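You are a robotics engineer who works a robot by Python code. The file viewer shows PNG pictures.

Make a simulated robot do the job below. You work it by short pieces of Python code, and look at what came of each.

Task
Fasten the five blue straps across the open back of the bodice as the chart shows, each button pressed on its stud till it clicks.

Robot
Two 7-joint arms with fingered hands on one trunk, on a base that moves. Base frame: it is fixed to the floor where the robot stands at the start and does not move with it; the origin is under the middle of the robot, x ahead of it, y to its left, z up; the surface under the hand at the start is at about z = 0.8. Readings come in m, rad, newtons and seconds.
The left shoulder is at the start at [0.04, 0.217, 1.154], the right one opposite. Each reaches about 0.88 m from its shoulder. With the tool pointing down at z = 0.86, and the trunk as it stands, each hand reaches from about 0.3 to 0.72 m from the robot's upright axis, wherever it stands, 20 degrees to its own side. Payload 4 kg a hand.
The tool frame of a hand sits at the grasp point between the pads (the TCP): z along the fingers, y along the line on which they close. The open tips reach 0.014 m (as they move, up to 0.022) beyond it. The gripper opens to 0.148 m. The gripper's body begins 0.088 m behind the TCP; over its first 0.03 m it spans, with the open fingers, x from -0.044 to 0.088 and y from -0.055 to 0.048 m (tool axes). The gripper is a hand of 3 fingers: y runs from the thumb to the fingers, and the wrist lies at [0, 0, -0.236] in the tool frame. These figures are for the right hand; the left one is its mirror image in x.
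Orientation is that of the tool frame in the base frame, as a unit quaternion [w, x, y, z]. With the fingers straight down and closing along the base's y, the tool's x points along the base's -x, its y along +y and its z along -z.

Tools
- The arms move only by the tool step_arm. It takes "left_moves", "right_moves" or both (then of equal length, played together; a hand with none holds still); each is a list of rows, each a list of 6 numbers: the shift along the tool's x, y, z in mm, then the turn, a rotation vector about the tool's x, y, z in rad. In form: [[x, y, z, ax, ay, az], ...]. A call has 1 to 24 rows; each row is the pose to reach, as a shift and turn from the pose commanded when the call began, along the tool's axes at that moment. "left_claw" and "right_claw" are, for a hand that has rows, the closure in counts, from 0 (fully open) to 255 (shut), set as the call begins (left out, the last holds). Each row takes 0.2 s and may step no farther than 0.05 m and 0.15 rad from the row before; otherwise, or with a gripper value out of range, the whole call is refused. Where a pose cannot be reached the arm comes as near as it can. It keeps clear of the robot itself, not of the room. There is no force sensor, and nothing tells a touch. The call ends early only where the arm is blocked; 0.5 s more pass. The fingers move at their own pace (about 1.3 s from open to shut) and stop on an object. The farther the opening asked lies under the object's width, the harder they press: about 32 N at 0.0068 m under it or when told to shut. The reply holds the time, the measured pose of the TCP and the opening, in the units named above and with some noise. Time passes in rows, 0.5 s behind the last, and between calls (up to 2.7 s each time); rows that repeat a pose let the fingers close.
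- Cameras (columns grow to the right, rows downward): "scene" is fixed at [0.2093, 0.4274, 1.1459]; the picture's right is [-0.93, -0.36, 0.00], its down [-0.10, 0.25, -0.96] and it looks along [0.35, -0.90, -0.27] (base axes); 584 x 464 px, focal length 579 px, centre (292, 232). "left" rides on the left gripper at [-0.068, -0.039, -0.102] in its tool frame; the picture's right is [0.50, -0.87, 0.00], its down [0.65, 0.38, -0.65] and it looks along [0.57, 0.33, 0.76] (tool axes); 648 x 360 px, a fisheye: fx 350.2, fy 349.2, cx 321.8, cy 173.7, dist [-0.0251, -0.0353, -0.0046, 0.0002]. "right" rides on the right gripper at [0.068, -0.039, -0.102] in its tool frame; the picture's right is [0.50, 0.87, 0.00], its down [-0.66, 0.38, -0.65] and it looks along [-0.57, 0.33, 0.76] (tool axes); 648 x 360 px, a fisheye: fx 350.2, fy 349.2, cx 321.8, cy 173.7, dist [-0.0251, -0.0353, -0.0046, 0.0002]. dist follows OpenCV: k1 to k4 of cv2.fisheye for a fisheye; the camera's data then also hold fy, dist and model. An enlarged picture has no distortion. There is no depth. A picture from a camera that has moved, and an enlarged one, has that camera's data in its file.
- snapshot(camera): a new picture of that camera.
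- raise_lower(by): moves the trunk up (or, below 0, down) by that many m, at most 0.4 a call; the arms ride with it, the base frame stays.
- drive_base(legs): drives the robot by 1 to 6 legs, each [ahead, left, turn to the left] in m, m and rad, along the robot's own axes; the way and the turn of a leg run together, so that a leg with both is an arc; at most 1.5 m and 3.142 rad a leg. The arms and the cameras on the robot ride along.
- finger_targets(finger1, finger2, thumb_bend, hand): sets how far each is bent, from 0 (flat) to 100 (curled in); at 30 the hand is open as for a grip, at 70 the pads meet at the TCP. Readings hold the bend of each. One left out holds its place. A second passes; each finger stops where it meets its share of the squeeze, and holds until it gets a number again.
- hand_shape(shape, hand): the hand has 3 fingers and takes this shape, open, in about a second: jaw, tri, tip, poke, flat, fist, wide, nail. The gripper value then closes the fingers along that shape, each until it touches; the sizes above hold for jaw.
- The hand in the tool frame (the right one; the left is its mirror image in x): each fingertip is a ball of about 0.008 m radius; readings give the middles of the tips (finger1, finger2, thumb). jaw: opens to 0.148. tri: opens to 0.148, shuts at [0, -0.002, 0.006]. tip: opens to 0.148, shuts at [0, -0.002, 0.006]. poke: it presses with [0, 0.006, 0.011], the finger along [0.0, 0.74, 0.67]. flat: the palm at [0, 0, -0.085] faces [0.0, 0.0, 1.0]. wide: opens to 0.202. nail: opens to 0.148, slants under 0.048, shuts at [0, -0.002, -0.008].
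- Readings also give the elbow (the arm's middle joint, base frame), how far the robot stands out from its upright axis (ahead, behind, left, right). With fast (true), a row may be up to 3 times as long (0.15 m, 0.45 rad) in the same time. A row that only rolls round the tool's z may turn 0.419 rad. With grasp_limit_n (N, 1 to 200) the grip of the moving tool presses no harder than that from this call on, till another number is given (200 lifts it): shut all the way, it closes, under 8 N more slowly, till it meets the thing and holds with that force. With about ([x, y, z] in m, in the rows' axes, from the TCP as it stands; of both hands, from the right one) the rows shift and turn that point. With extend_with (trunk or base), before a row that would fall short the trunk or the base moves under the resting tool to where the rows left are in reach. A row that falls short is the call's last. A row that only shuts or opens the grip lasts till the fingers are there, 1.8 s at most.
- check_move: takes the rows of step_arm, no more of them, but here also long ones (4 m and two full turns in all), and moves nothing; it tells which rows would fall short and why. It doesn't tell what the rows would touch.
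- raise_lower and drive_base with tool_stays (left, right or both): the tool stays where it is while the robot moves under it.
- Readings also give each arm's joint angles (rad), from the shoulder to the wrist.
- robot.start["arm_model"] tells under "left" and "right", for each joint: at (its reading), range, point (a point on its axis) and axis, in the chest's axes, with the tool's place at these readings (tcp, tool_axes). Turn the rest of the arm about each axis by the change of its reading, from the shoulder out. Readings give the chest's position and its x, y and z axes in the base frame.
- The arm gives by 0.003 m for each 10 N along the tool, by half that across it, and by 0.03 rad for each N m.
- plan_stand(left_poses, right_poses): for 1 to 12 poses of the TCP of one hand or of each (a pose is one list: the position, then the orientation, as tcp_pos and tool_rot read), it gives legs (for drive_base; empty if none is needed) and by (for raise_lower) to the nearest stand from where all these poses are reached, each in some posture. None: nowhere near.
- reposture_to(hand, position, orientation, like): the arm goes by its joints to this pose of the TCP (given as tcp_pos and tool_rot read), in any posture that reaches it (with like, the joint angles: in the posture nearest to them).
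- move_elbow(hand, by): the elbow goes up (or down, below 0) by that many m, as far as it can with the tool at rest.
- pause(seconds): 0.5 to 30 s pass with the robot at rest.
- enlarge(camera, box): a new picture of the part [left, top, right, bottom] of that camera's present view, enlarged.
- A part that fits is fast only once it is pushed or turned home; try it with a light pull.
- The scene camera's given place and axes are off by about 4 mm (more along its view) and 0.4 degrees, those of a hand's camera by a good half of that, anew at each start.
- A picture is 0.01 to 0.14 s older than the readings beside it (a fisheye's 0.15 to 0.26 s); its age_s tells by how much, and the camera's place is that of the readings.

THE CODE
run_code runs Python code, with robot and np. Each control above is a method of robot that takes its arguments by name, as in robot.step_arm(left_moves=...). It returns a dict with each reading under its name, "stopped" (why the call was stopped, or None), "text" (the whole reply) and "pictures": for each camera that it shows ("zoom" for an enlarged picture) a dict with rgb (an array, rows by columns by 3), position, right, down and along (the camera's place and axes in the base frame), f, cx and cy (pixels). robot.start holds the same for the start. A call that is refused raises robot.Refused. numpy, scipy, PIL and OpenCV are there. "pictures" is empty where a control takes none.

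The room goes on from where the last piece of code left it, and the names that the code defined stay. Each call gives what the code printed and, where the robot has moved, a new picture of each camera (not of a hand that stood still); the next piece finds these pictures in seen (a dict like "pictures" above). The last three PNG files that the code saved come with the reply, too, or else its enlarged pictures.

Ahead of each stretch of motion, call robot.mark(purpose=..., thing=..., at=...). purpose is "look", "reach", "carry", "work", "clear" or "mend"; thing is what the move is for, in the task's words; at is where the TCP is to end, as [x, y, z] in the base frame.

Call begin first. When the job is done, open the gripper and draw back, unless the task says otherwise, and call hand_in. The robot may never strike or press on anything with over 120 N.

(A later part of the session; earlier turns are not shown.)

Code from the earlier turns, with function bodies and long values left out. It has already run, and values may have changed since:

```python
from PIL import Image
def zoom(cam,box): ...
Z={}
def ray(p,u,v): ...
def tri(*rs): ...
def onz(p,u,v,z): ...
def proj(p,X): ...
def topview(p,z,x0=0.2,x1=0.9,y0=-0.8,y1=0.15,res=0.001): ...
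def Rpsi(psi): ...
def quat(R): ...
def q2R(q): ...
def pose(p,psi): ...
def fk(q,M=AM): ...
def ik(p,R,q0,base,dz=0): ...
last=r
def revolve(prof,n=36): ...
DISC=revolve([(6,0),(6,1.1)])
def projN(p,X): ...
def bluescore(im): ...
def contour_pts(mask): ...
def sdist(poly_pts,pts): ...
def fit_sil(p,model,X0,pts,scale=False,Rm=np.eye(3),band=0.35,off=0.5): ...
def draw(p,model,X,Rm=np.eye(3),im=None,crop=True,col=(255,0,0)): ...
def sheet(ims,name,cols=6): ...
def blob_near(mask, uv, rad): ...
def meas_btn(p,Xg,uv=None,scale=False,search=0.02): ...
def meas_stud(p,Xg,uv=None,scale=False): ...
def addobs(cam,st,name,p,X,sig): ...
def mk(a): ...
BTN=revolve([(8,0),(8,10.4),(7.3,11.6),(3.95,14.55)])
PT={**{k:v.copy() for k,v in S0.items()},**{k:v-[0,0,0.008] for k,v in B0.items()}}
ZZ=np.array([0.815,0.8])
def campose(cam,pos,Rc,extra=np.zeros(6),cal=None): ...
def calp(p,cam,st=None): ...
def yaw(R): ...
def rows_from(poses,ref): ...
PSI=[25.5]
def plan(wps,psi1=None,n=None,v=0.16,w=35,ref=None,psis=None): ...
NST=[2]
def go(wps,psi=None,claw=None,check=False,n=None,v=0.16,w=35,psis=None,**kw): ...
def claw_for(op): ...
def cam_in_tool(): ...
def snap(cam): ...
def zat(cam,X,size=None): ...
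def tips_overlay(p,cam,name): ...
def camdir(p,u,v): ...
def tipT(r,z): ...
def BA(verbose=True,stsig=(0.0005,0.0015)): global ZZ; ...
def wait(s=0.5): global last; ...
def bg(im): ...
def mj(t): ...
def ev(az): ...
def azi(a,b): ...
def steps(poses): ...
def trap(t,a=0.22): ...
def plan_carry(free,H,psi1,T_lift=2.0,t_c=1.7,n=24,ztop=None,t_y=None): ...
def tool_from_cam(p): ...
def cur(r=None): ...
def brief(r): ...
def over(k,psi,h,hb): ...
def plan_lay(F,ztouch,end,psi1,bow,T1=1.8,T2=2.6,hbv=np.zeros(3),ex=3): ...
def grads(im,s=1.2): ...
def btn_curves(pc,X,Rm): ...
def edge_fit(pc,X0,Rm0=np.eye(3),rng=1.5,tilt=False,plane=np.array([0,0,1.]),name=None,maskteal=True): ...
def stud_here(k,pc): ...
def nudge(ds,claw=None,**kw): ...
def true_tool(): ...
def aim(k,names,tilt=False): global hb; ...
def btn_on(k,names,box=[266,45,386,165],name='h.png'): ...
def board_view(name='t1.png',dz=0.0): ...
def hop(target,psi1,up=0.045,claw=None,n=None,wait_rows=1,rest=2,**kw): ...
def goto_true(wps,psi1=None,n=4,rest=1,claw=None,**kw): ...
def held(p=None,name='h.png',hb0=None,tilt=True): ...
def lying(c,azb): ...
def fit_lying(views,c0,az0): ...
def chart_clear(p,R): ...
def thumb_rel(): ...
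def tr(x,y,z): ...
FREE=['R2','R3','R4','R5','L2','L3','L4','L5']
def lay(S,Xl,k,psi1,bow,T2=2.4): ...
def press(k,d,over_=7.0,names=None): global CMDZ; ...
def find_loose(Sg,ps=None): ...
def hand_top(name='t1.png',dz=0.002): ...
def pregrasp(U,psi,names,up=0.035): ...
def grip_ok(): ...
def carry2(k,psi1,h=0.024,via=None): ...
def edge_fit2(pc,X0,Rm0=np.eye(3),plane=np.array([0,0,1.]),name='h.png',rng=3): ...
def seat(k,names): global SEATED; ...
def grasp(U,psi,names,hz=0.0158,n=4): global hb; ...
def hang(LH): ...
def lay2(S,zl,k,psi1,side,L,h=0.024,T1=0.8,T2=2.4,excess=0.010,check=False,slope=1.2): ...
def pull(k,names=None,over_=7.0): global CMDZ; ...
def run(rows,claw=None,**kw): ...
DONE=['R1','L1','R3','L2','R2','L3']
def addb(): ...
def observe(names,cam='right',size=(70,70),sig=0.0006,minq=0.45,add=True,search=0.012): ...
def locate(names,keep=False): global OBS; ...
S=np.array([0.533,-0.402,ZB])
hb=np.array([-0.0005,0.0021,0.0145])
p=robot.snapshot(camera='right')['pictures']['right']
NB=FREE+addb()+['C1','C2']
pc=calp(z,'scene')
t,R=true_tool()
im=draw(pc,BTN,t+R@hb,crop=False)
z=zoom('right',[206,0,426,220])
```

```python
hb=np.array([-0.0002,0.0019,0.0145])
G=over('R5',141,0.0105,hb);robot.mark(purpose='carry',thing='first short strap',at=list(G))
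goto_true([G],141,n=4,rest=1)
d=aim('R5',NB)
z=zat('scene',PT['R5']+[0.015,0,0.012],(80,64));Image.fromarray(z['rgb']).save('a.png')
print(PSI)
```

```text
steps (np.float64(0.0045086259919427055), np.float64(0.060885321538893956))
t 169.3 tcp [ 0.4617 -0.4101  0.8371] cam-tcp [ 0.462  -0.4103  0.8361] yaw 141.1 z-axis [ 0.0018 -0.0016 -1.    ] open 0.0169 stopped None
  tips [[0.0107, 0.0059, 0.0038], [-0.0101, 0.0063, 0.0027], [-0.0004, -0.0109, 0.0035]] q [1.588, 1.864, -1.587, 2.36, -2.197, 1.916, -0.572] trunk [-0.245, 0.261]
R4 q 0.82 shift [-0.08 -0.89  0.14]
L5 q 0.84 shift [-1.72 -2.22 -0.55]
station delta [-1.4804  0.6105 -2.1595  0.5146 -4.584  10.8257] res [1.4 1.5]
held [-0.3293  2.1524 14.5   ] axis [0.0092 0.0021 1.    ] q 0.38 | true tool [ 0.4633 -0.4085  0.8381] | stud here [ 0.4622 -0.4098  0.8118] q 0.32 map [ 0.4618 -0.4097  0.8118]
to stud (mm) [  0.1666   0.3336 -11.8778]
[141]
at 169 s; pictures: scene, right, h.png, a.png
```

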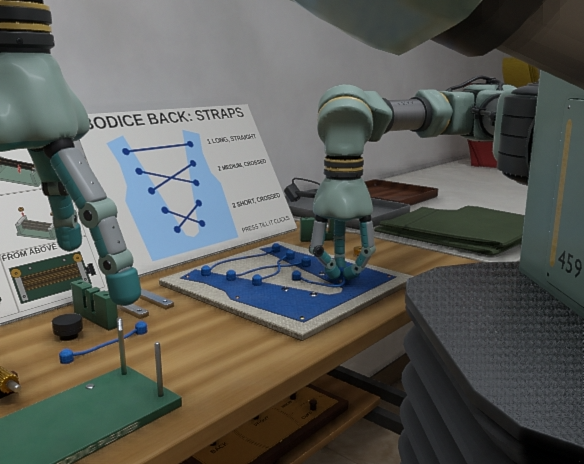

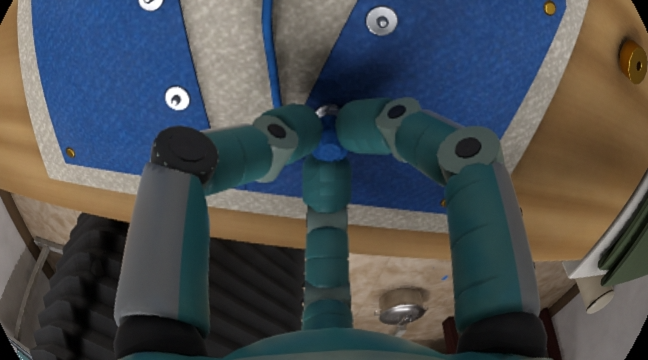

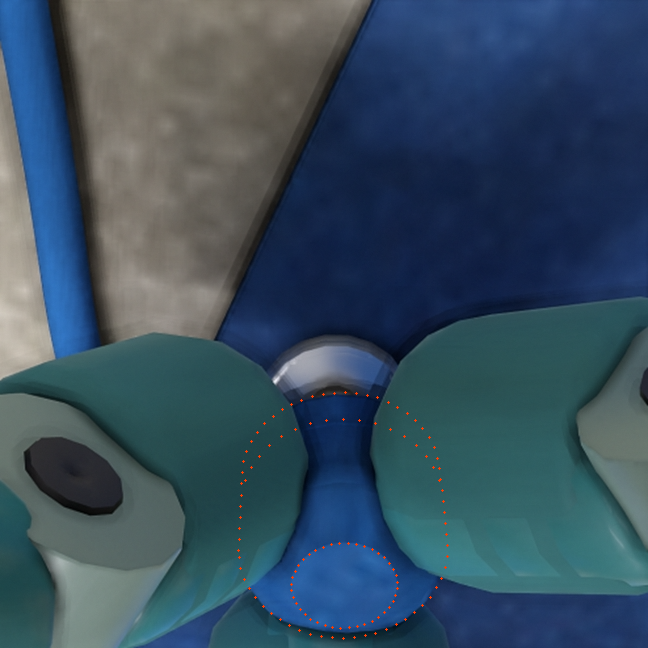

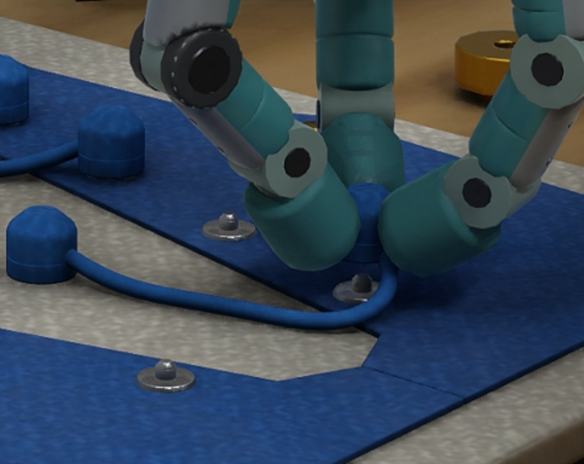

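```python
p=zoom('right',[296,80,356,140]);pc=calp(p,'right',NST[0])
im=draw(pc,DISC,PT['R5'],crop=False);t,R=true_tool();im=draw(pc,BTN,t+R@hb,im=im,crop=False,col=(255,255,0));Image.fromarray(im).save('b.png')
z=zat('scene',PT['R5']+[0.0,0,0.012],(40,32));ps=calp(z,'scene')
im=draw(ps,DISC,PT['R5'],crop=False);im=draw(ps,BTN,t+R@hb,im=im,crop=False,col=(255,255,0));Image.fromarray(im).save('a.png')
Image.fromarray(z['rgb']).save('c.png')
print(t+R@hb-PT['R5'])
```

```text
[-0.0002 -0.0003  0.0119]
at 169 s; pictures: b.png, a.png, c.png
```

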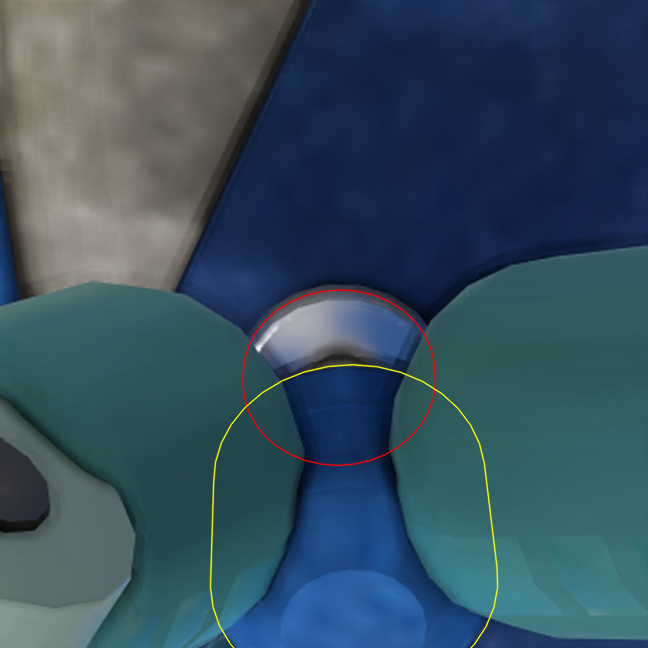

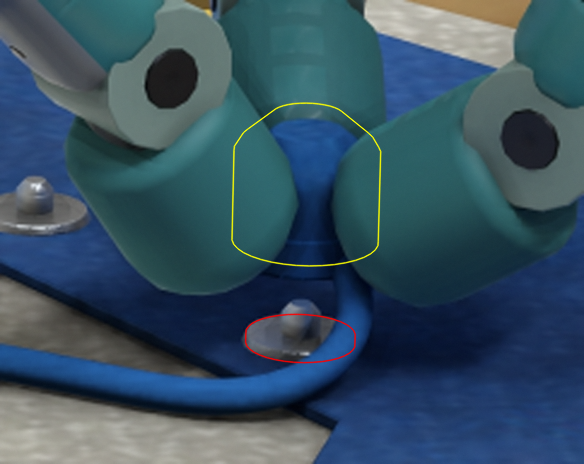

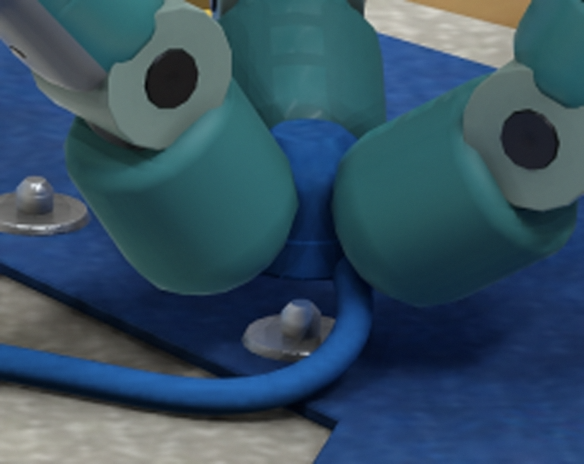

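```python
robot.mark(purpose='work',thing='first short strap button on stud R5',at=list(over('R5',141,0.0012,hb)))
NB=[n for n in FREE if n!='R5']+addb()+['C1','C2']
press('R5',np.array([0.9,0.35,-10.6]),names=NB)
print(SEATED)
z=zat('scene',PT['R5']+[0.0,0,0.012],(40,32));ps=calp(z,'scene')
Image.fromarray(draw(ps,BTN,PT['R5']+[0,0,0.0012],crop=False,col=(255,255,0))).save('a.png')
```

```text
t 170.9 tcp [ 0.462  -0.4108  0.8264] cam-tcp [ 0.4618 -0.409   0.8255] yaw 141.1 z-axis [ 0.0064 -0.0032 -1.    ] open 0.017 stopped None
  tips [[0.0107, 0.0071, 0.004], [-0.0101, 0.0063, 0.0027], [-0.0003, -0.0104, 0.0035]] q [1.576, 1.859, -1.621, 2.354, -2.204, 1.864, -0.545] trunk [-0.245, 0.261]
R4 q 0.81 shift [-1.28 -0.85  0.53]
L5 q 0.87 shift [-1.65 -1.92 -0.43]
station delta [-1.3686 -0.3511 -2.2701  0.505  -1.4744  0.8505] res [0.2 0.4]
PRESSED: tool [ 0.4638 -0.4078  0.8269] load 17 N lift -0.10 side 0.08 axis [-0.0096  0.0093  0.9999] q 0.42
True
at 171 s; pictures: scene, right, h2.png, a.png
```

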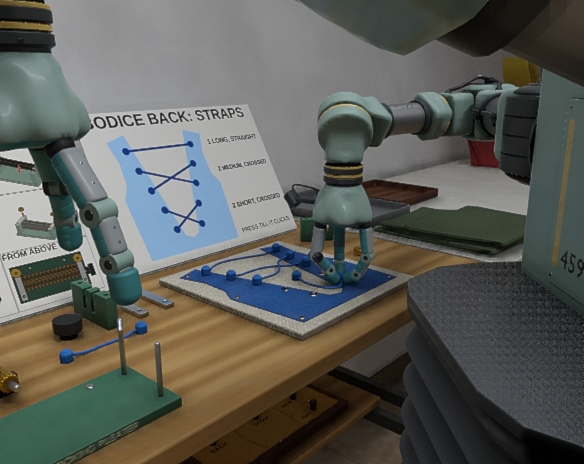

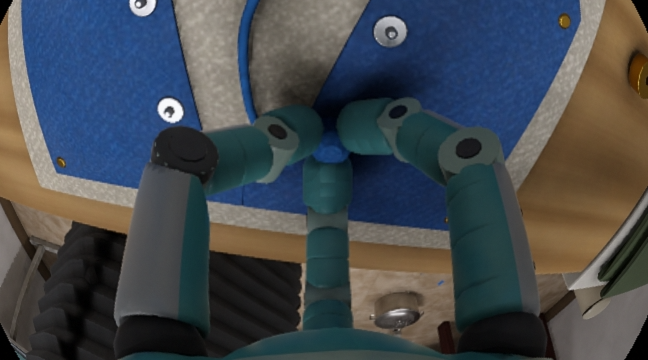

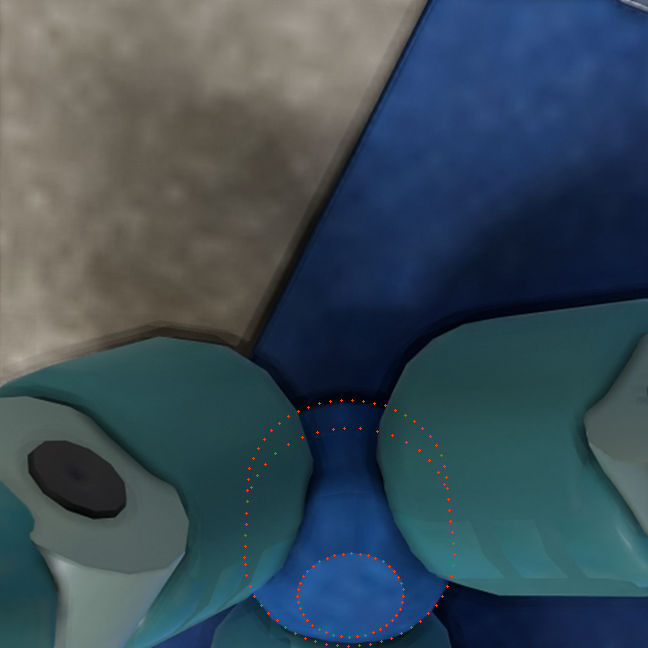

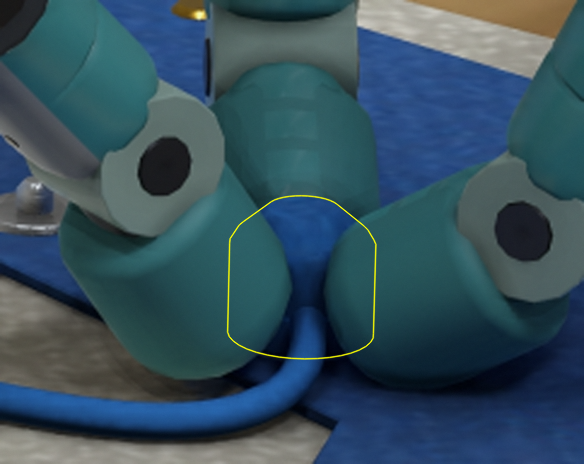

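```python
pull('R5',NB)
U=None
z=zat('scene',PT['R5']+[0.0,0,0.012],(40,32));ps=calp(z,'scene')
Image.fromarray(draw(ps,BTN,PT['R5']+[0,0,0.0012],crop=False,col=(255,255,0))).save('b.png')
U=find_loose(S)
```

```text
t 172.3 tcp [ 0.4634 -0.4094  0.8298] cam-tcp [ 0.4631 -0.4094  0.8291] yaw 141.1 z-axis [ 0.0007 -0.0018 -1.    ] open 0.0143 stopped None
  tips [[0.0122, 0.008, 0.0051], [-0.0116, 0.0071, 0.0049], [-0.0004, -0.0123, 0.0046]] q [1.571, 1.859, -1.599, 2.356, -2.197, 1.883, -0.555] trunk [-0.245, 0.261]
R4 q 0.85 shift [-0.75 -0.99  0.38]
L5 q 0.78 shift [-1.11 -1.57 -0.44]
station delta [-1.2551 -0.1299 -1.3548  0.3119 -1.2616  0.672 ] res [0.2 0.3]
true tool [ 0.4643 -0.4081  0.83  ] cmd z 0.8329 | off if seated (mm) [-0.0775  0.0168] = lift of 0.11 mm q 0.51
loose [ 0.5337 -0.4009  0.8103] q 0.93
at 172 s; pictures: scene, right, h.png, b.png, a.png
```

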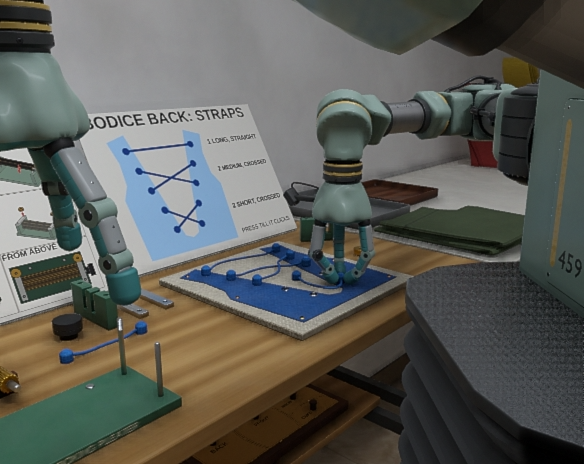

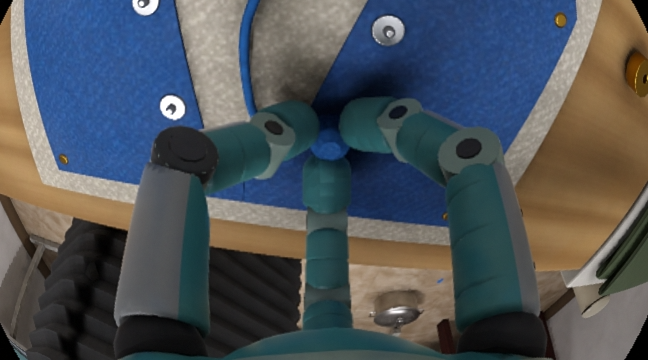

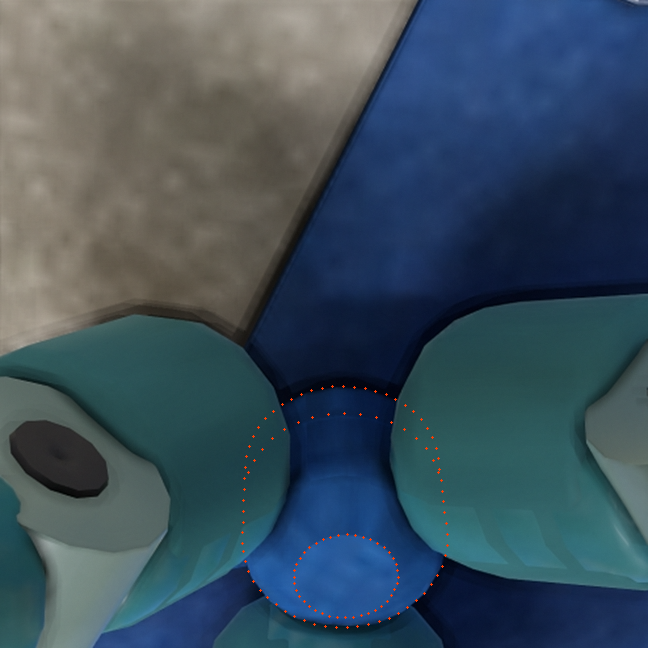

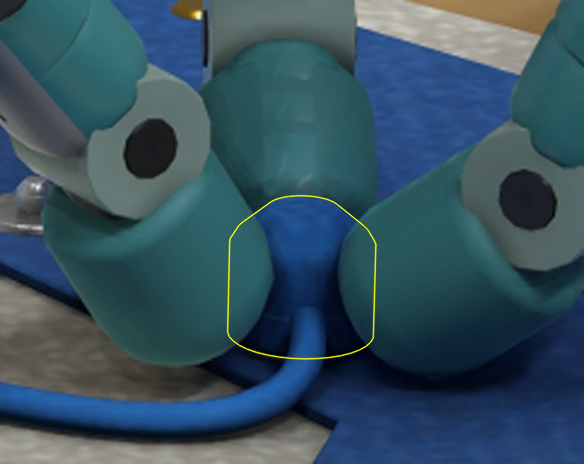

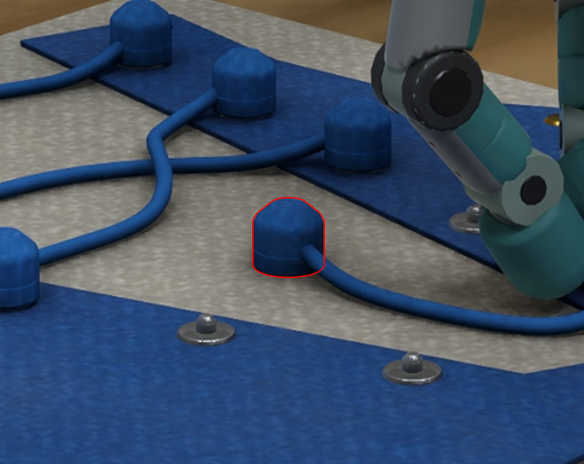

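```python
DONE.append('R5');FREE.remove('R5');NB=FREE+addb()+['C1','C2']
robot.mark(purpose='reach',thing='second button of the first short strap',at=list(U+[0,0,0.0158]))
U2=pregrasp(U,62,NB)
```

```text
steps (np.float64(0.014194259715437713), np.float64(0.11903574637965879)) 20
t 177.3 tcp [ 0.5329 -0.4016  0.8565] cam-tcp [ 0.5332 -0.4002  0.856 ] yaw 62.5 z-axis [-0.0044  0.0025 -1.    ] open 0.0312 stopped None
  tips [[0.0205, 0.0121, 0.0056], [-0.0209, 0.0124, 0.0065], [-0.0006, -0.0239, 0.0052]] q [1.602, 1.688, -1.522, 2.122, -2.197, 2.011, 0.693] trunk [-0.245, 0.261]
R4 q 0.87 shift [-0.11  0.49  0.17]
L5 q 0.83 shift [-0.21 -0.05  0.03]
bL1 q 0.68 shift [-0.73  0.6   0.  ]
bR5 q 0.69 shift [0.   0.35 0.  ]
station delta [-0.3711 -0.2081 -0.8959 -0.3211 -0.0779  1.4903] res [0.3 0.6 0.2 0.2]
button [ 0.5341 -0.4017  0.8103] q 0.88 was [ 0.5337 -0.4009  0.8103] tool [ 0.5336 -0.4009  0.8566]
at 177 s; pictures: scene, right, b.png
```

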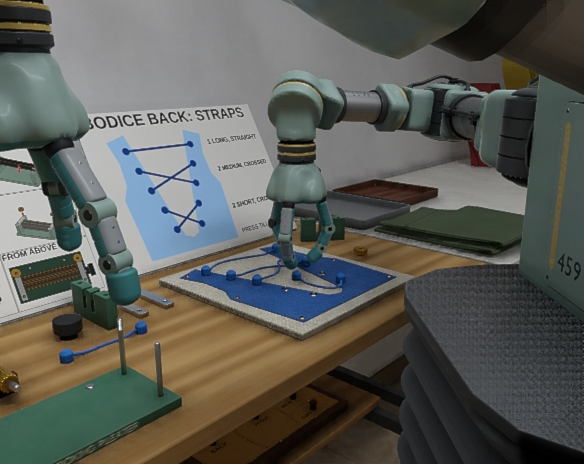

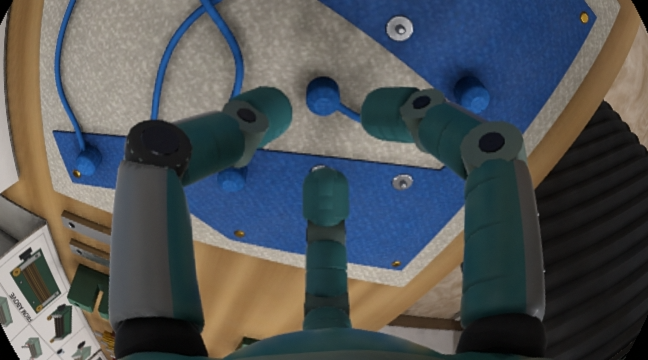

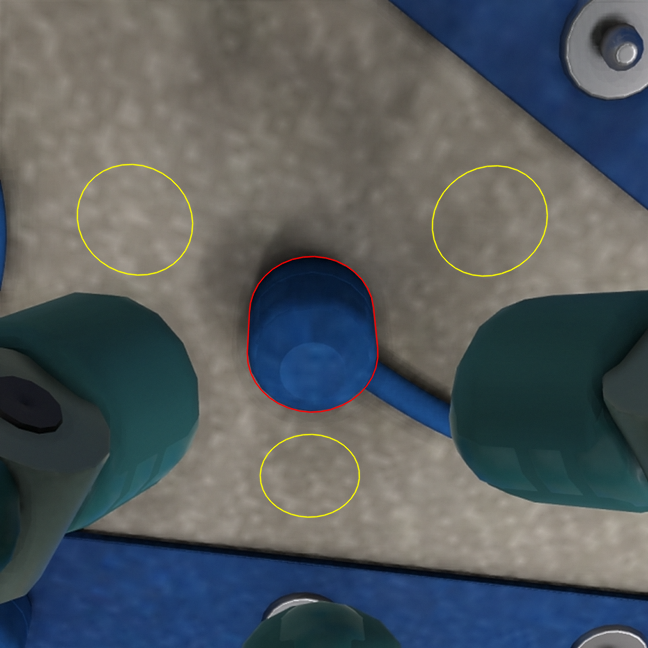

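```python
grasp(U2,62,NB)
print(grip_ok())
```

```text
steps (np.float64(0.009685908362823674), np.float64(0.0028974255371423748))
t 178.8 tcp [ 0.5342 -0.4011  0.8271] cam-tcp [ 0.5338 -0.3997  0.8268] yaw 62.1 z-axis [ 0.0057  0.0011 -1.    ] open 0.0312 stopped None
  tips [[0.0205, 0.0121, 0.0056], [-0.0203, 0.0124, 0.0062], [-0.0006, -0.0239, 0.0052]] q [1.559, 1.693, -1.587, 2.128, -2.183, 1.866, 0.773] trunk [-0.243, 0.263]
t 180.6 tcp [ 0.5333 -0.4017  0.8249] cam-tcp [ 0.5342 -0.4014  0.826 ] yaw 61.9 z-axis [ 0.0044 -0.0017 -1.    ] open 0.0143 stopped None
  tips [[0.0103, 0.0065, 0.0041], [-0.0104, 0.006, 0.004], [0.0001, -0.0114, 0.0041]] q [1.557, 1.691, -1.59, 2.128, -2.187, 1.864, 0.778] trunk [-0.243, 0.263]
R4 q 0.88 shift [-0.08  0.17  0.09]
L5 q 0.91 shift [-0.03  0.21  0.25]
bL1 q 0.81 shift [1.4  0.79 0.  ]
bL3 q 0.65 shift [0.42 0.75 0.  ]
station delta [-0.0828 -0.4429  0.6139 -0.4009  1.411   0.7383] res [0.3 0.5 0.4 0.1]
expected [ 0.2366 -0.1798 14.9748]
held [-0.7961  2.7588 15.8   ] [0.0037 0.0006 1.    ] q 0.42
tip radii [12.1795 12.0067 11.4004] ok False
False
at 181 s; pictures: scene, right, h.png, a.png
```

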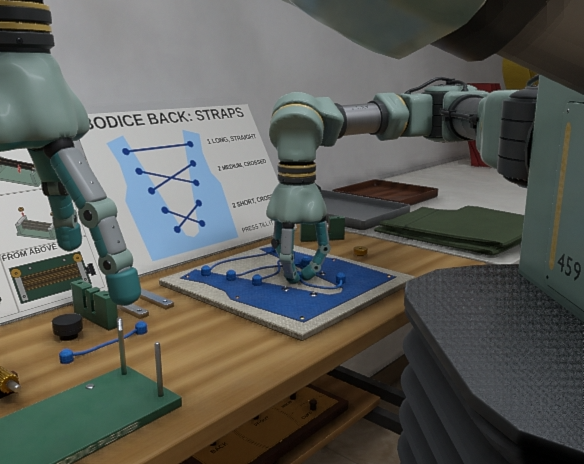

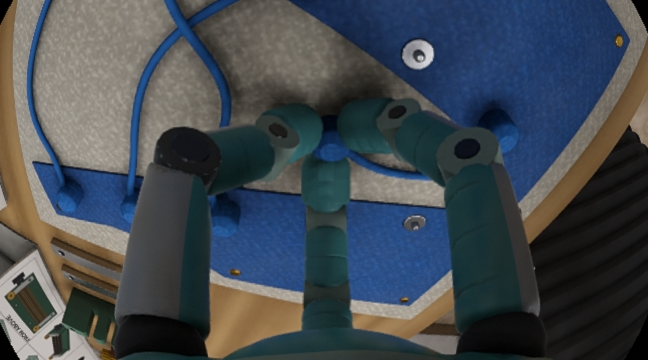

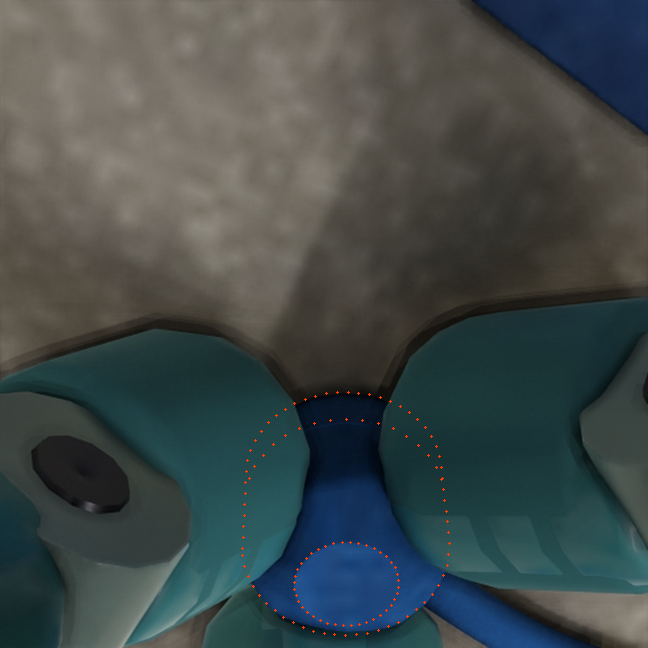

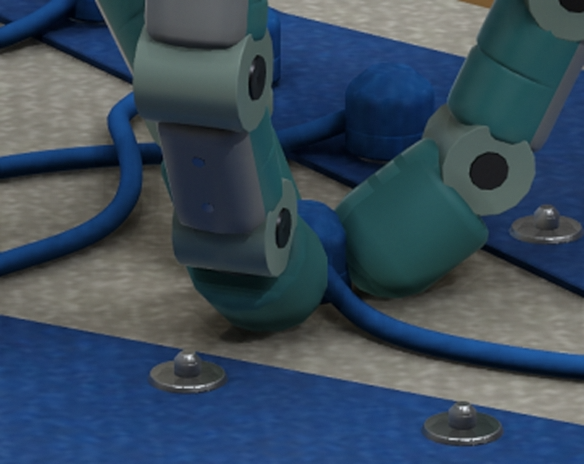

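```python
hb=np.array([-0.0003,0.0023,0.0149]);hb,ax,q,_=held(tilt=False);print(hb*1e3,q)
robot.mark(purpose='carry',thing='second button of the first short strap',at=list(over('L4',98,0.024,hb)))
carry2('L4',98)
d=aim('L4',NB)
z=zat('scene',PT['L4']+[-0.025,-0.01,0.014],(90,72));ps=calp(z,'scene');t,R=true_tool()
Image.fromarray(draw(ps,BTN,t+R@hb,crop=False,col=(255,255,0))).save('a.png')
```

```text
[-0.3685  2.5143 14.9   ] 0.3903720782148625
(np.float64(0.011311116842337886), np.float64(0.11219973762820733))
t 183.0 tcp [ 0.5361 -0.3511  0.8516] cam-tcp [ 0.537  -0.3499  0.852 ] yaw 97.6 z-axis [ 0.0016  0.0019 -1.    ] open 0.0144 stopped None
  tips [[0.012, 0.0077, 0.0035], [-0.0104, 0.006, 0.004], [0.0001, -0.0114, 0.0041]] q [1.536, 1.571, -1.471, 2.176, -2.19, 1.981, 0.262] trunk [-0.243, 0.263]
R4 q 0.84 shift [-0.51  0.77  0.16]
L4 q 0.79 shift [-0.63  0.22  0.32]
L5 q 0.64 shift [-0.27  0.41  0.38]
bR5 q 0.67 shift [-0.48  0.65  0.  ]
C1 q 0.76 shift [-1.19  0.65  0.5 ]
C2 q 0.79 shift [-0.88  0.42  0.13]
station delta [-0.476  -0.3931 -0.902   1.1728  0.8966  1.1532] res [0.3 0.8 0.7 0.2 1.  0.6]
held [-0.3585  2.5261 14.9   ] axis [ 0.0168 -0.0007  0.9999] q 0.39 | true tool [ 0.5379 -0.3505  0.8524] | stud here [ 0.5331 -0.3507  0.8118] q 0.79 map [ 0.5332 -0.3506  0.8118]
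to stud (mm) [ -2.2811  -0.2398 -25.7087]
at 183 s; pictures: scene, right, h.png, a.png
```

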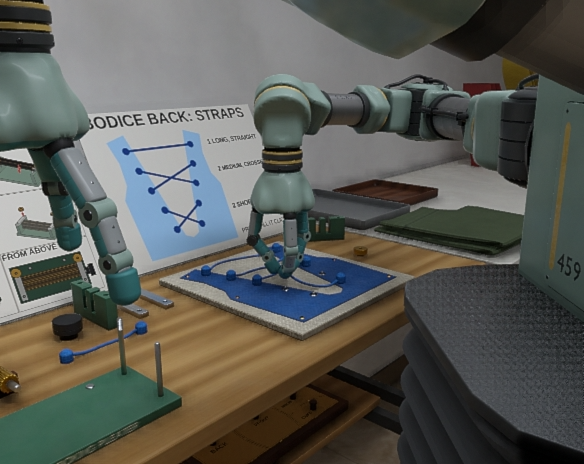

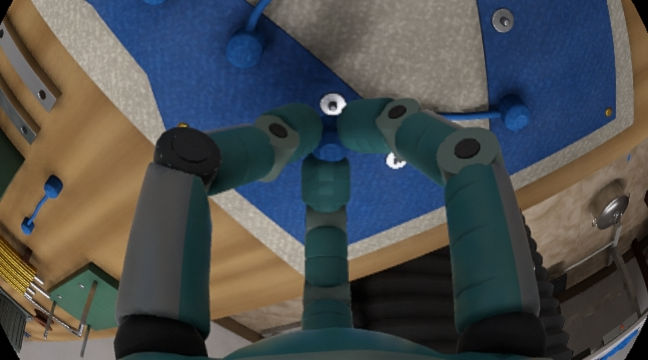

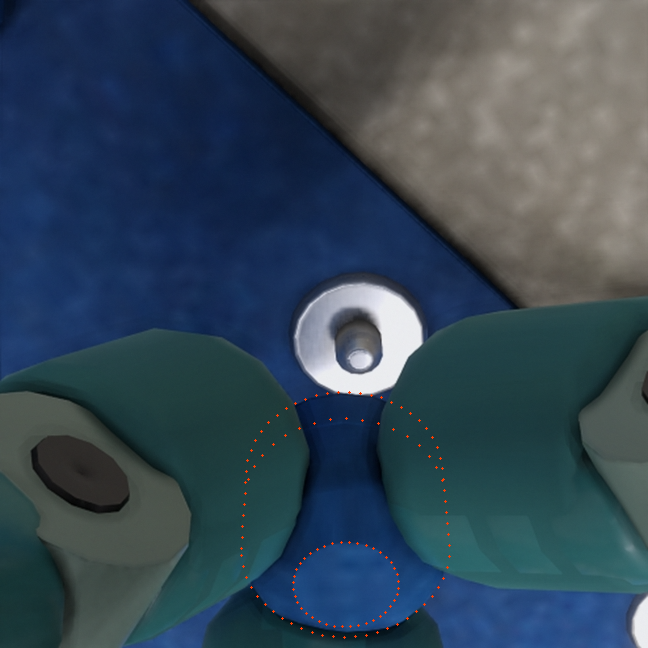

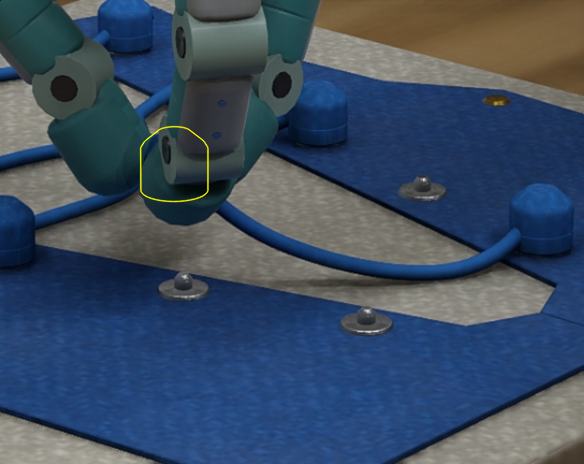

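```python
robot.mark(purpose='work',thing='first short strap button on stud L4',at=list(over('L4',98,0.0012,hb)))
NB=[n for n in FREE if n!='L4']+addb()+['C1','C2']
press('L4',d,names=NB);print(SEATED)
z=zat('scene',PT['L4']+[-0.02,-0.01,0.01],(80,64));ps=calp(z,'scene')
Image.fromarray(draw(ps,BTN,PT['L4']+[0,0,0.0012],crop=False,col=(255,255,0))).save('a.png')
```

```text
t 185.0 tcp [ 0.534  -0.3507  0.8264] cam-tcp [ 0.5355 -0.3499  0.8272] yaw 97.7 z-axis [ 0.006   0.0022 -1.    ] open 0.0146 stopped None
  tips [[0.012, 0.0077, 0.0035], [-0.0104, 0.006, 0.004], [0.0001, -0.0114, 0.0041]] q [1.477, 1.578, -1.508, 2.183, -2.189, 1.866, 0.323] trunk [-0.243, 0.263]
R4 q 0.76 shift [-0.01  0.37 -0.07]
L5 q 0.66 shift [-0.24  0.12  0.27]
bL3 q 0.60 shift [-0.21  0.68  0.  ]
bR5 q 0.78 shift [-0.22  0.24  0.  ]
C1 q 0.77 shift [-1.47  0.74  0.53]
C2 q 0.79 shift [-0.96  0.54  0.32]
station delta [ 0.2613 -0.3342 -0.244   0.8957 -1.8299  2.6995] res [0.4 0.6 0.4 0.3 0.5 0.5]
PRESSED: tool [ 0.5357 -0.3504  0.8271] load 21 N lift 0.08 side -0.00 axis [0.0024 0.0031 1.    ] q 0.42
True
at 185 s; pictures: scene, right, h2.png, a.png
```

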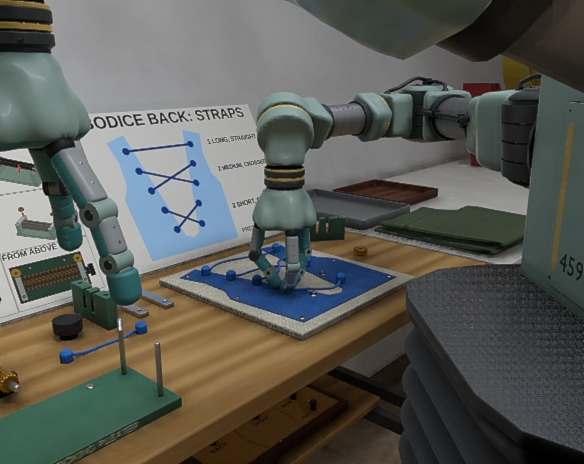

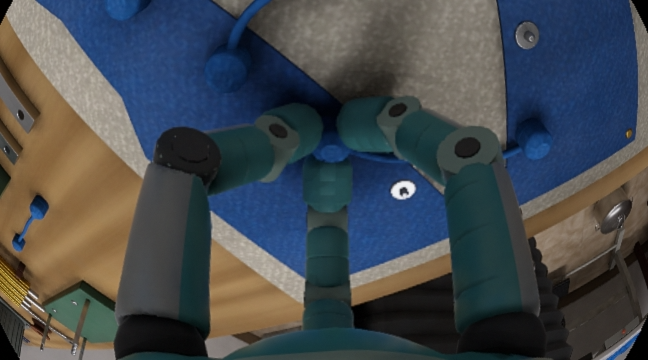

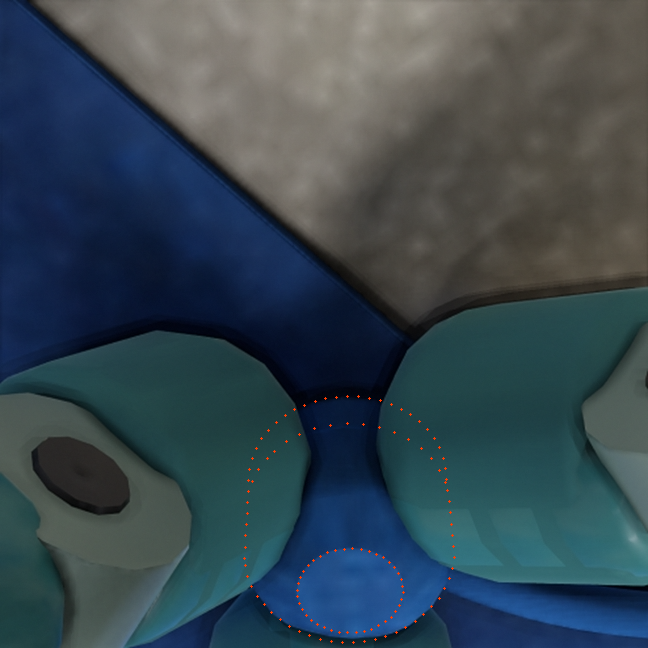

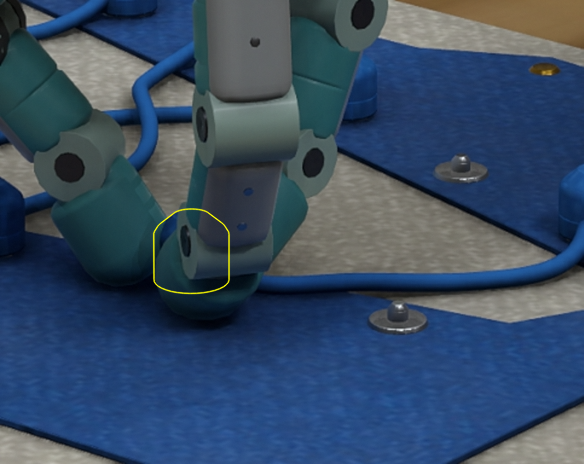

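```python
pull('L4',NB)
z=zat('scene',(PT['C1']+PT['C2'])/2+[0,0,0.01],(180,144));ps=calp(z,'scene')
im=draw(ps,BTN,PT['C1'],crop=False);im=draw(ps,BTN,PT['C2'],im=im,crop=False);Image.fromarray(im).save('b.png')
```

```text
t 186.4 tcp [ 0.535  -0.3505  0.8291] cam-tcp [ 0.5329 -0.3512  0.8296] yaw 98.1 z-axis [ 0.0041  0.002  -1.    ] open 0.0129 stopped None
  tips [[0.013, 0.0073, 0.005], [-0.0127, 0.0071, 0.0054], [-0.0001, -0.0125, 0.0066]] q [1.48, 1.58, -1.497, 2.19, -2.189, 1.883, 0.312] trunk [-0.243, 0.263]
R4 q 0.80 shift [-1.6  -0.22  1.1 ]
L5 q 0.77 shift [-1.97 -1.22  0.91]
bR5 q 0.77 shift [-2.51 -0.6   0.  ]
C1 q 0.78 shift [-3.21  1.05 -0.26]
C2 q 0.80 shift [-2.78  0.67 -0.61]
station delta [-2.3092 -0.7152 -0.9765  1.4639 -1.374   1.857 ] res [0.3 0.5 0.3 0.7 0.7]
true tool [ 0.5357 -0.3507  0.8298] cmd z 0.8321 | off if seated (mm) [-0.0158  0.155 ] = lift of 0.18 mm q 0.51
at 186 s; pictures: scene, h.png, a.png, b.png
```

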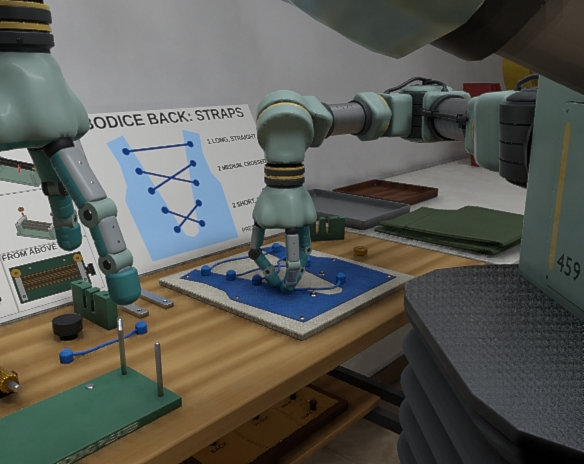

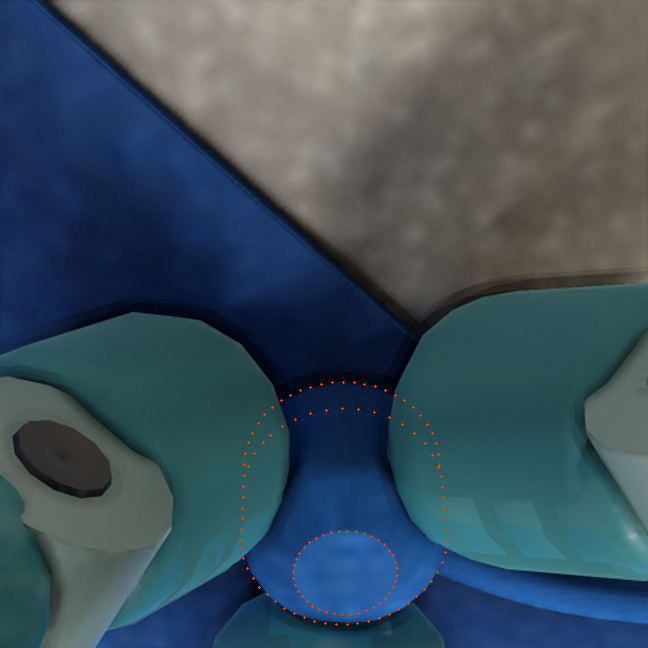

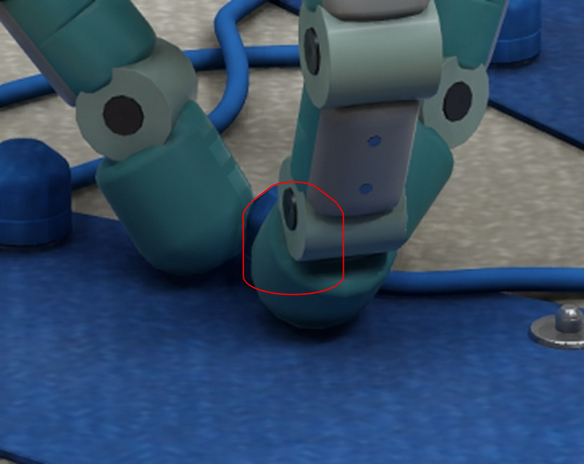

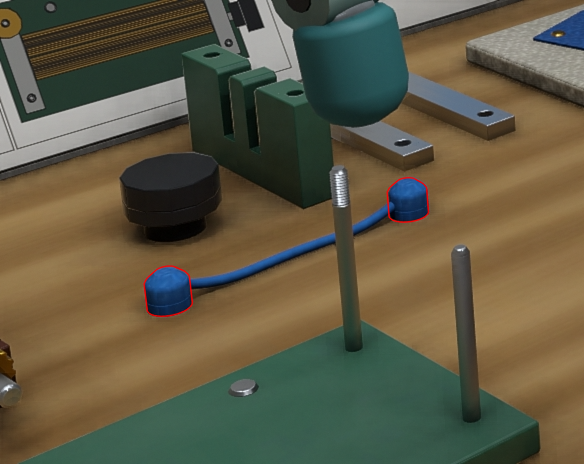

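```python
def bp(pc,u,v,z):
    d=np.array(pc['along'])+np.array(pc['right'])*(u-pc['cx'])/pc['f']+np.array(pc['down'])*(v-pc['cy'])/pc['f'];o=np.array(pc['position'])
    return o+d*(z-o[2])/d[2]
for n,(u,v) in dict(blk_front=(304,208),blk_right=(334,198),blk_back=(190,146),knob_base=(175,229),pl_corner=(366,330)).items():
    X=bp(ps,u,v,ZZ[1]);print(n,X,'from C1 %.0f az %.0f'%(np.linalg.norm((X-PT['C1'])[:2])*1e3,azi(PT['C1'],X)),'from C2 %.0f az %.0f'%(np.linalg.norm((X-PT['C2'])[:2])*1e3,azi(PT['C2'],X)))
K=bp(ps,175,229,ZZ[1])
im=draw(ps,revolve([(11,0),(11,8),(19,8),(19,22)]),K,crop=False);Image.fromarray(im).save('a.png')
p=robot.snapshot(camera='right')['pictures']['right'];Image.fromarray(p['rgb']).save('c.png')
print({k:v for k,v in last.items() if k.startswith('left') or 'elbow' in k})
```

```text
blk_front [ 0.7118 -0.1539  0.7981] from C1 88 az -85 from C2 46 az 15
blk_right [ 0.7062 -0.1666  0.7981] from C1 101 az -89 from C2 39 az -2
blk_back [ 0.802  -0.1878  0.7981] from C1 157 az -51 from C2 136 az -9
knob_base [ 0.7483 -0.1182  0.7981] from C1 69 az -50 from C2 94 az 30
pl_corner [ 0.6236 -0.0779  0.7981] from C1 81 az -171 from C2 98 az 117
{'left_tcp_pos': [0.5343, 0.126, 1.0049], 'left_tool_rot': [-0.001, -0.22, 0.975, 0.001], 'left_opening': 0.148, 'left_shape': 'jaw', 'left_bend': [30.0, 30.0, 30.0], 'left_fingertips': [[-0.0706, 0.0412, 0.0063], [0.0707, 0.0409, 0.0059], [0.0001, -0.0819, 0.0052]], 'left_joint angles': [1.988, 0.096, -1.705, 1.255, -1.798, 1.976, -1.08], 'left_elbow': [0.3002, 0.2833, 1.2191], 'right_elbow': [0.3651, -0.5765, 1.0733]}
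at 186 s; pictures: a.png, c.png
```

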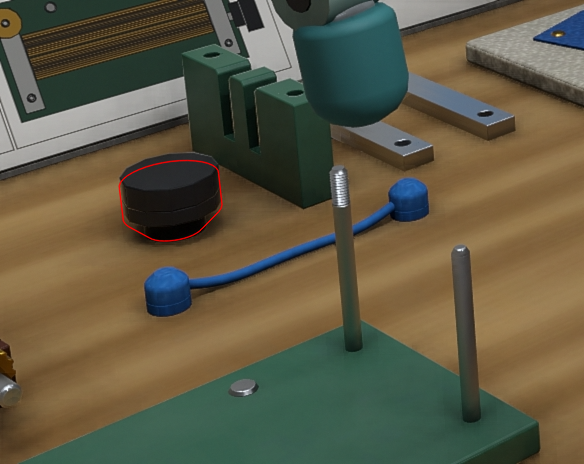

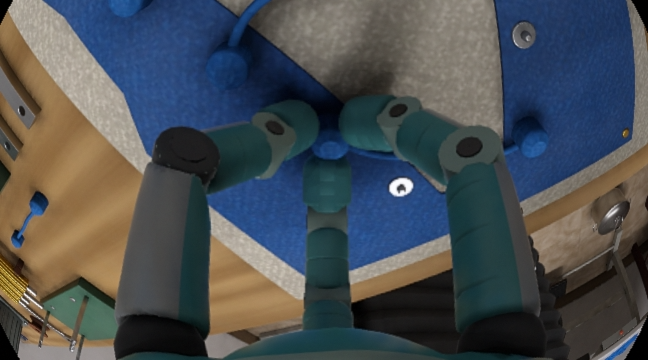

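```python
DONE.append('L4');FREE.remove('L4');NB=FREE+addb()+['C1','C2']
def pregrasp(U,psi,names,up=0.035,op=0.032):
    hop(np.array(U)+[0,0,0.044],psi,up=up,claw=claw_for(op),rest=3,grasp_limit_n=200)
    try: locate(names,keep=False)
    except Exception as e: print('no locate')
    Z['h']=zoom('right',[246,20,406,180]);pc=calp(Z['h'],'right',NST[0])
    Xh,q,_=meas_btn(pc,U);o=pc['position'];U2=o+(Xh-o)*(U[2]-o[2])/(Xh[2]-o[2]);print('button',U2,'q %.2f'%q,'was',U,'tool',true_tool()[0])
    im=draw(pc,BTN,U2,crop=False)
    for T in tipT(op/2+0.009,0.0163): im=draw(pc,revolve([(7,0),(7,0.1)]),U2+[0,0,0.0163]+Rpsi(psi)@T,im=im,crop=False,col=(255,255,0))
    Image.fromarray(im).save('b.png');return U2
robot.mark(purpose='reach',thing='second short strap',at=list(PT['C1']+[0,0,0.0158]))
U2=pregrasp(PT['C1'],58,NB,up=0.06,op=0.030)
board_view('t1.png',dz=0.001)
```

```text
steps (np.float64(0.03855043234818745), np.float64(0.06481061855931612)) 19
t 191.2 tcp [ 0.7059 -0.0662  0.8444] cam-tcp [ 0.7058 -0.0647  0.8424] yaw 57.9 z-axis [-0.0025  0.0015 -1.    ] open 0.0311 stopped None
  tips [[0.0199, 0.0108, 0.0062], [-0.0189, 0.0112, 0.0055], [-0.0004, -0.0217, 0.0044]] q [1.506, 0.639, -1.414, 1.299, -2.344, 2.051, 0.967] trunk [-0.243, 0.263]
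no landmarks
button [ 0.7035 -0.0645  0.7981] q 0.54 was [ 0.7038 -0.0658  0.7981] tool [ 0.7058 -0.0647  0.8424]
at 191 s; pictures: scene, right, b.png, t1.png
```

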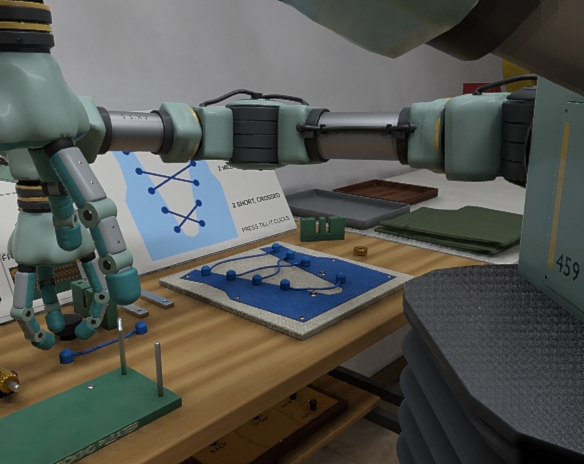

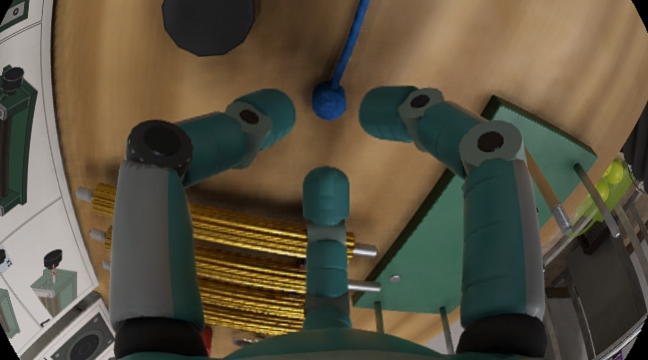

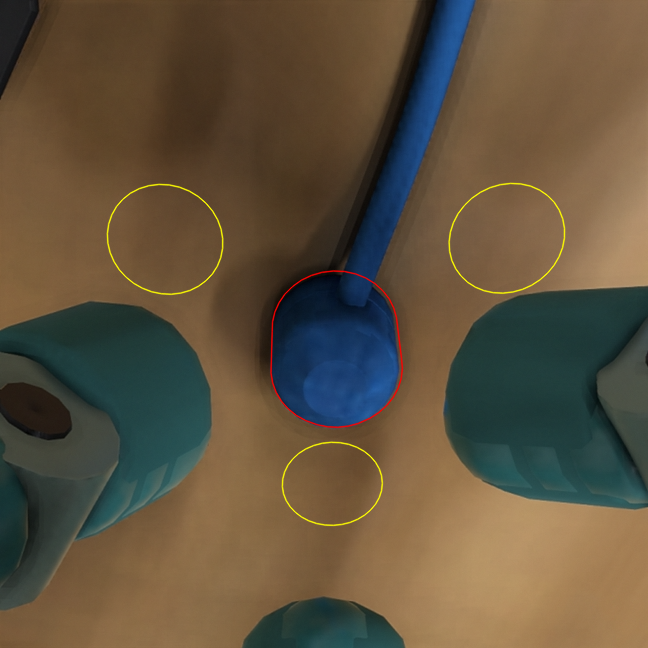

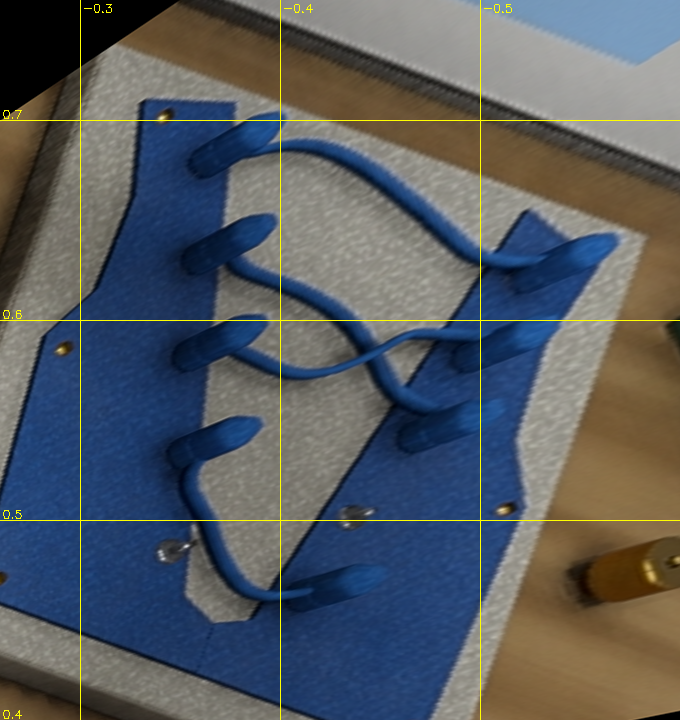

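```python
pc=calp(Z['h'],'right',NST[0]);o=pc['position']
print([np.round(true_tool()[0],4) for _ in range(3)])
U3=o+(U2-o)*(ZZ[1]-0.0012-o[2])/(U2[2]-o[2]);print(U3)
grasp(U3,58,NB);grip_ok()
z=zat('scene',PT['C1']+[0,-0.02,0.02],(110,88));ps=calp(z,'scene')
Image.fromarray(draw(ps,BTN,PT['C1'],crop=False,col=(255,255,0))).save('a.png')
```

```text
[array([ 0.7058, -0.0647,  0.8424]), array([ 0.7058, -0.0647,  0.8424]), array([ 0.7058, -0.0647,  0.8424])]
[ 0.7035 -0.0638  0.7969]
steps (np.float64(0.009465560680498922), np.float64(0.0009708805704620758))
t 193.2 tcp [ 0.7035 -0.0648  0.8151] cam-tcp [ 0.7035 -0.0642  0.8141] yaw 58.0 z-axis [-0.0021  0.0022 -1.    ] open 0.029 stopped None
  tips [[0.0199, 0.0108, 0.0062], [-0.0194, 0.0113, 0.0064], [0.0001, -0.0236, 0.0066]] q [1.447, 0.637, -1.403, 1.307, -2.353, 1.998, 1.0] trunk [-0.243, 0.263]
t 194.6 tcp [ 0.7037 -0.0651  0.8148] cam-tcp [ 0.7038 -0.0645  0.8137] yaw 58.0 z-axis [-0.002   0.0014 -1.    ] open 0.0094 stopped None
  tips [[0.0108, 0.0071, 0.0062], [-0.0109, 0.0067, 0.0047], [-0.0002, -0.0115, 0.0057]] q [1.447, 0.637, -1.403, 1.307, -2.353, 1.998, 1.0] trunk [-0.243, 0.263]
no landmarks
expected [-0.4036  0.502  16.8144]
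held [-0.4537  2.4909 16.8144] [ 0.0205 -0.0003  0.9998] q 0.36
tip radii [12.9248 12.7945 11.5017] ok True
at 195 s; pictures: scene, right, h.png, a.png
```

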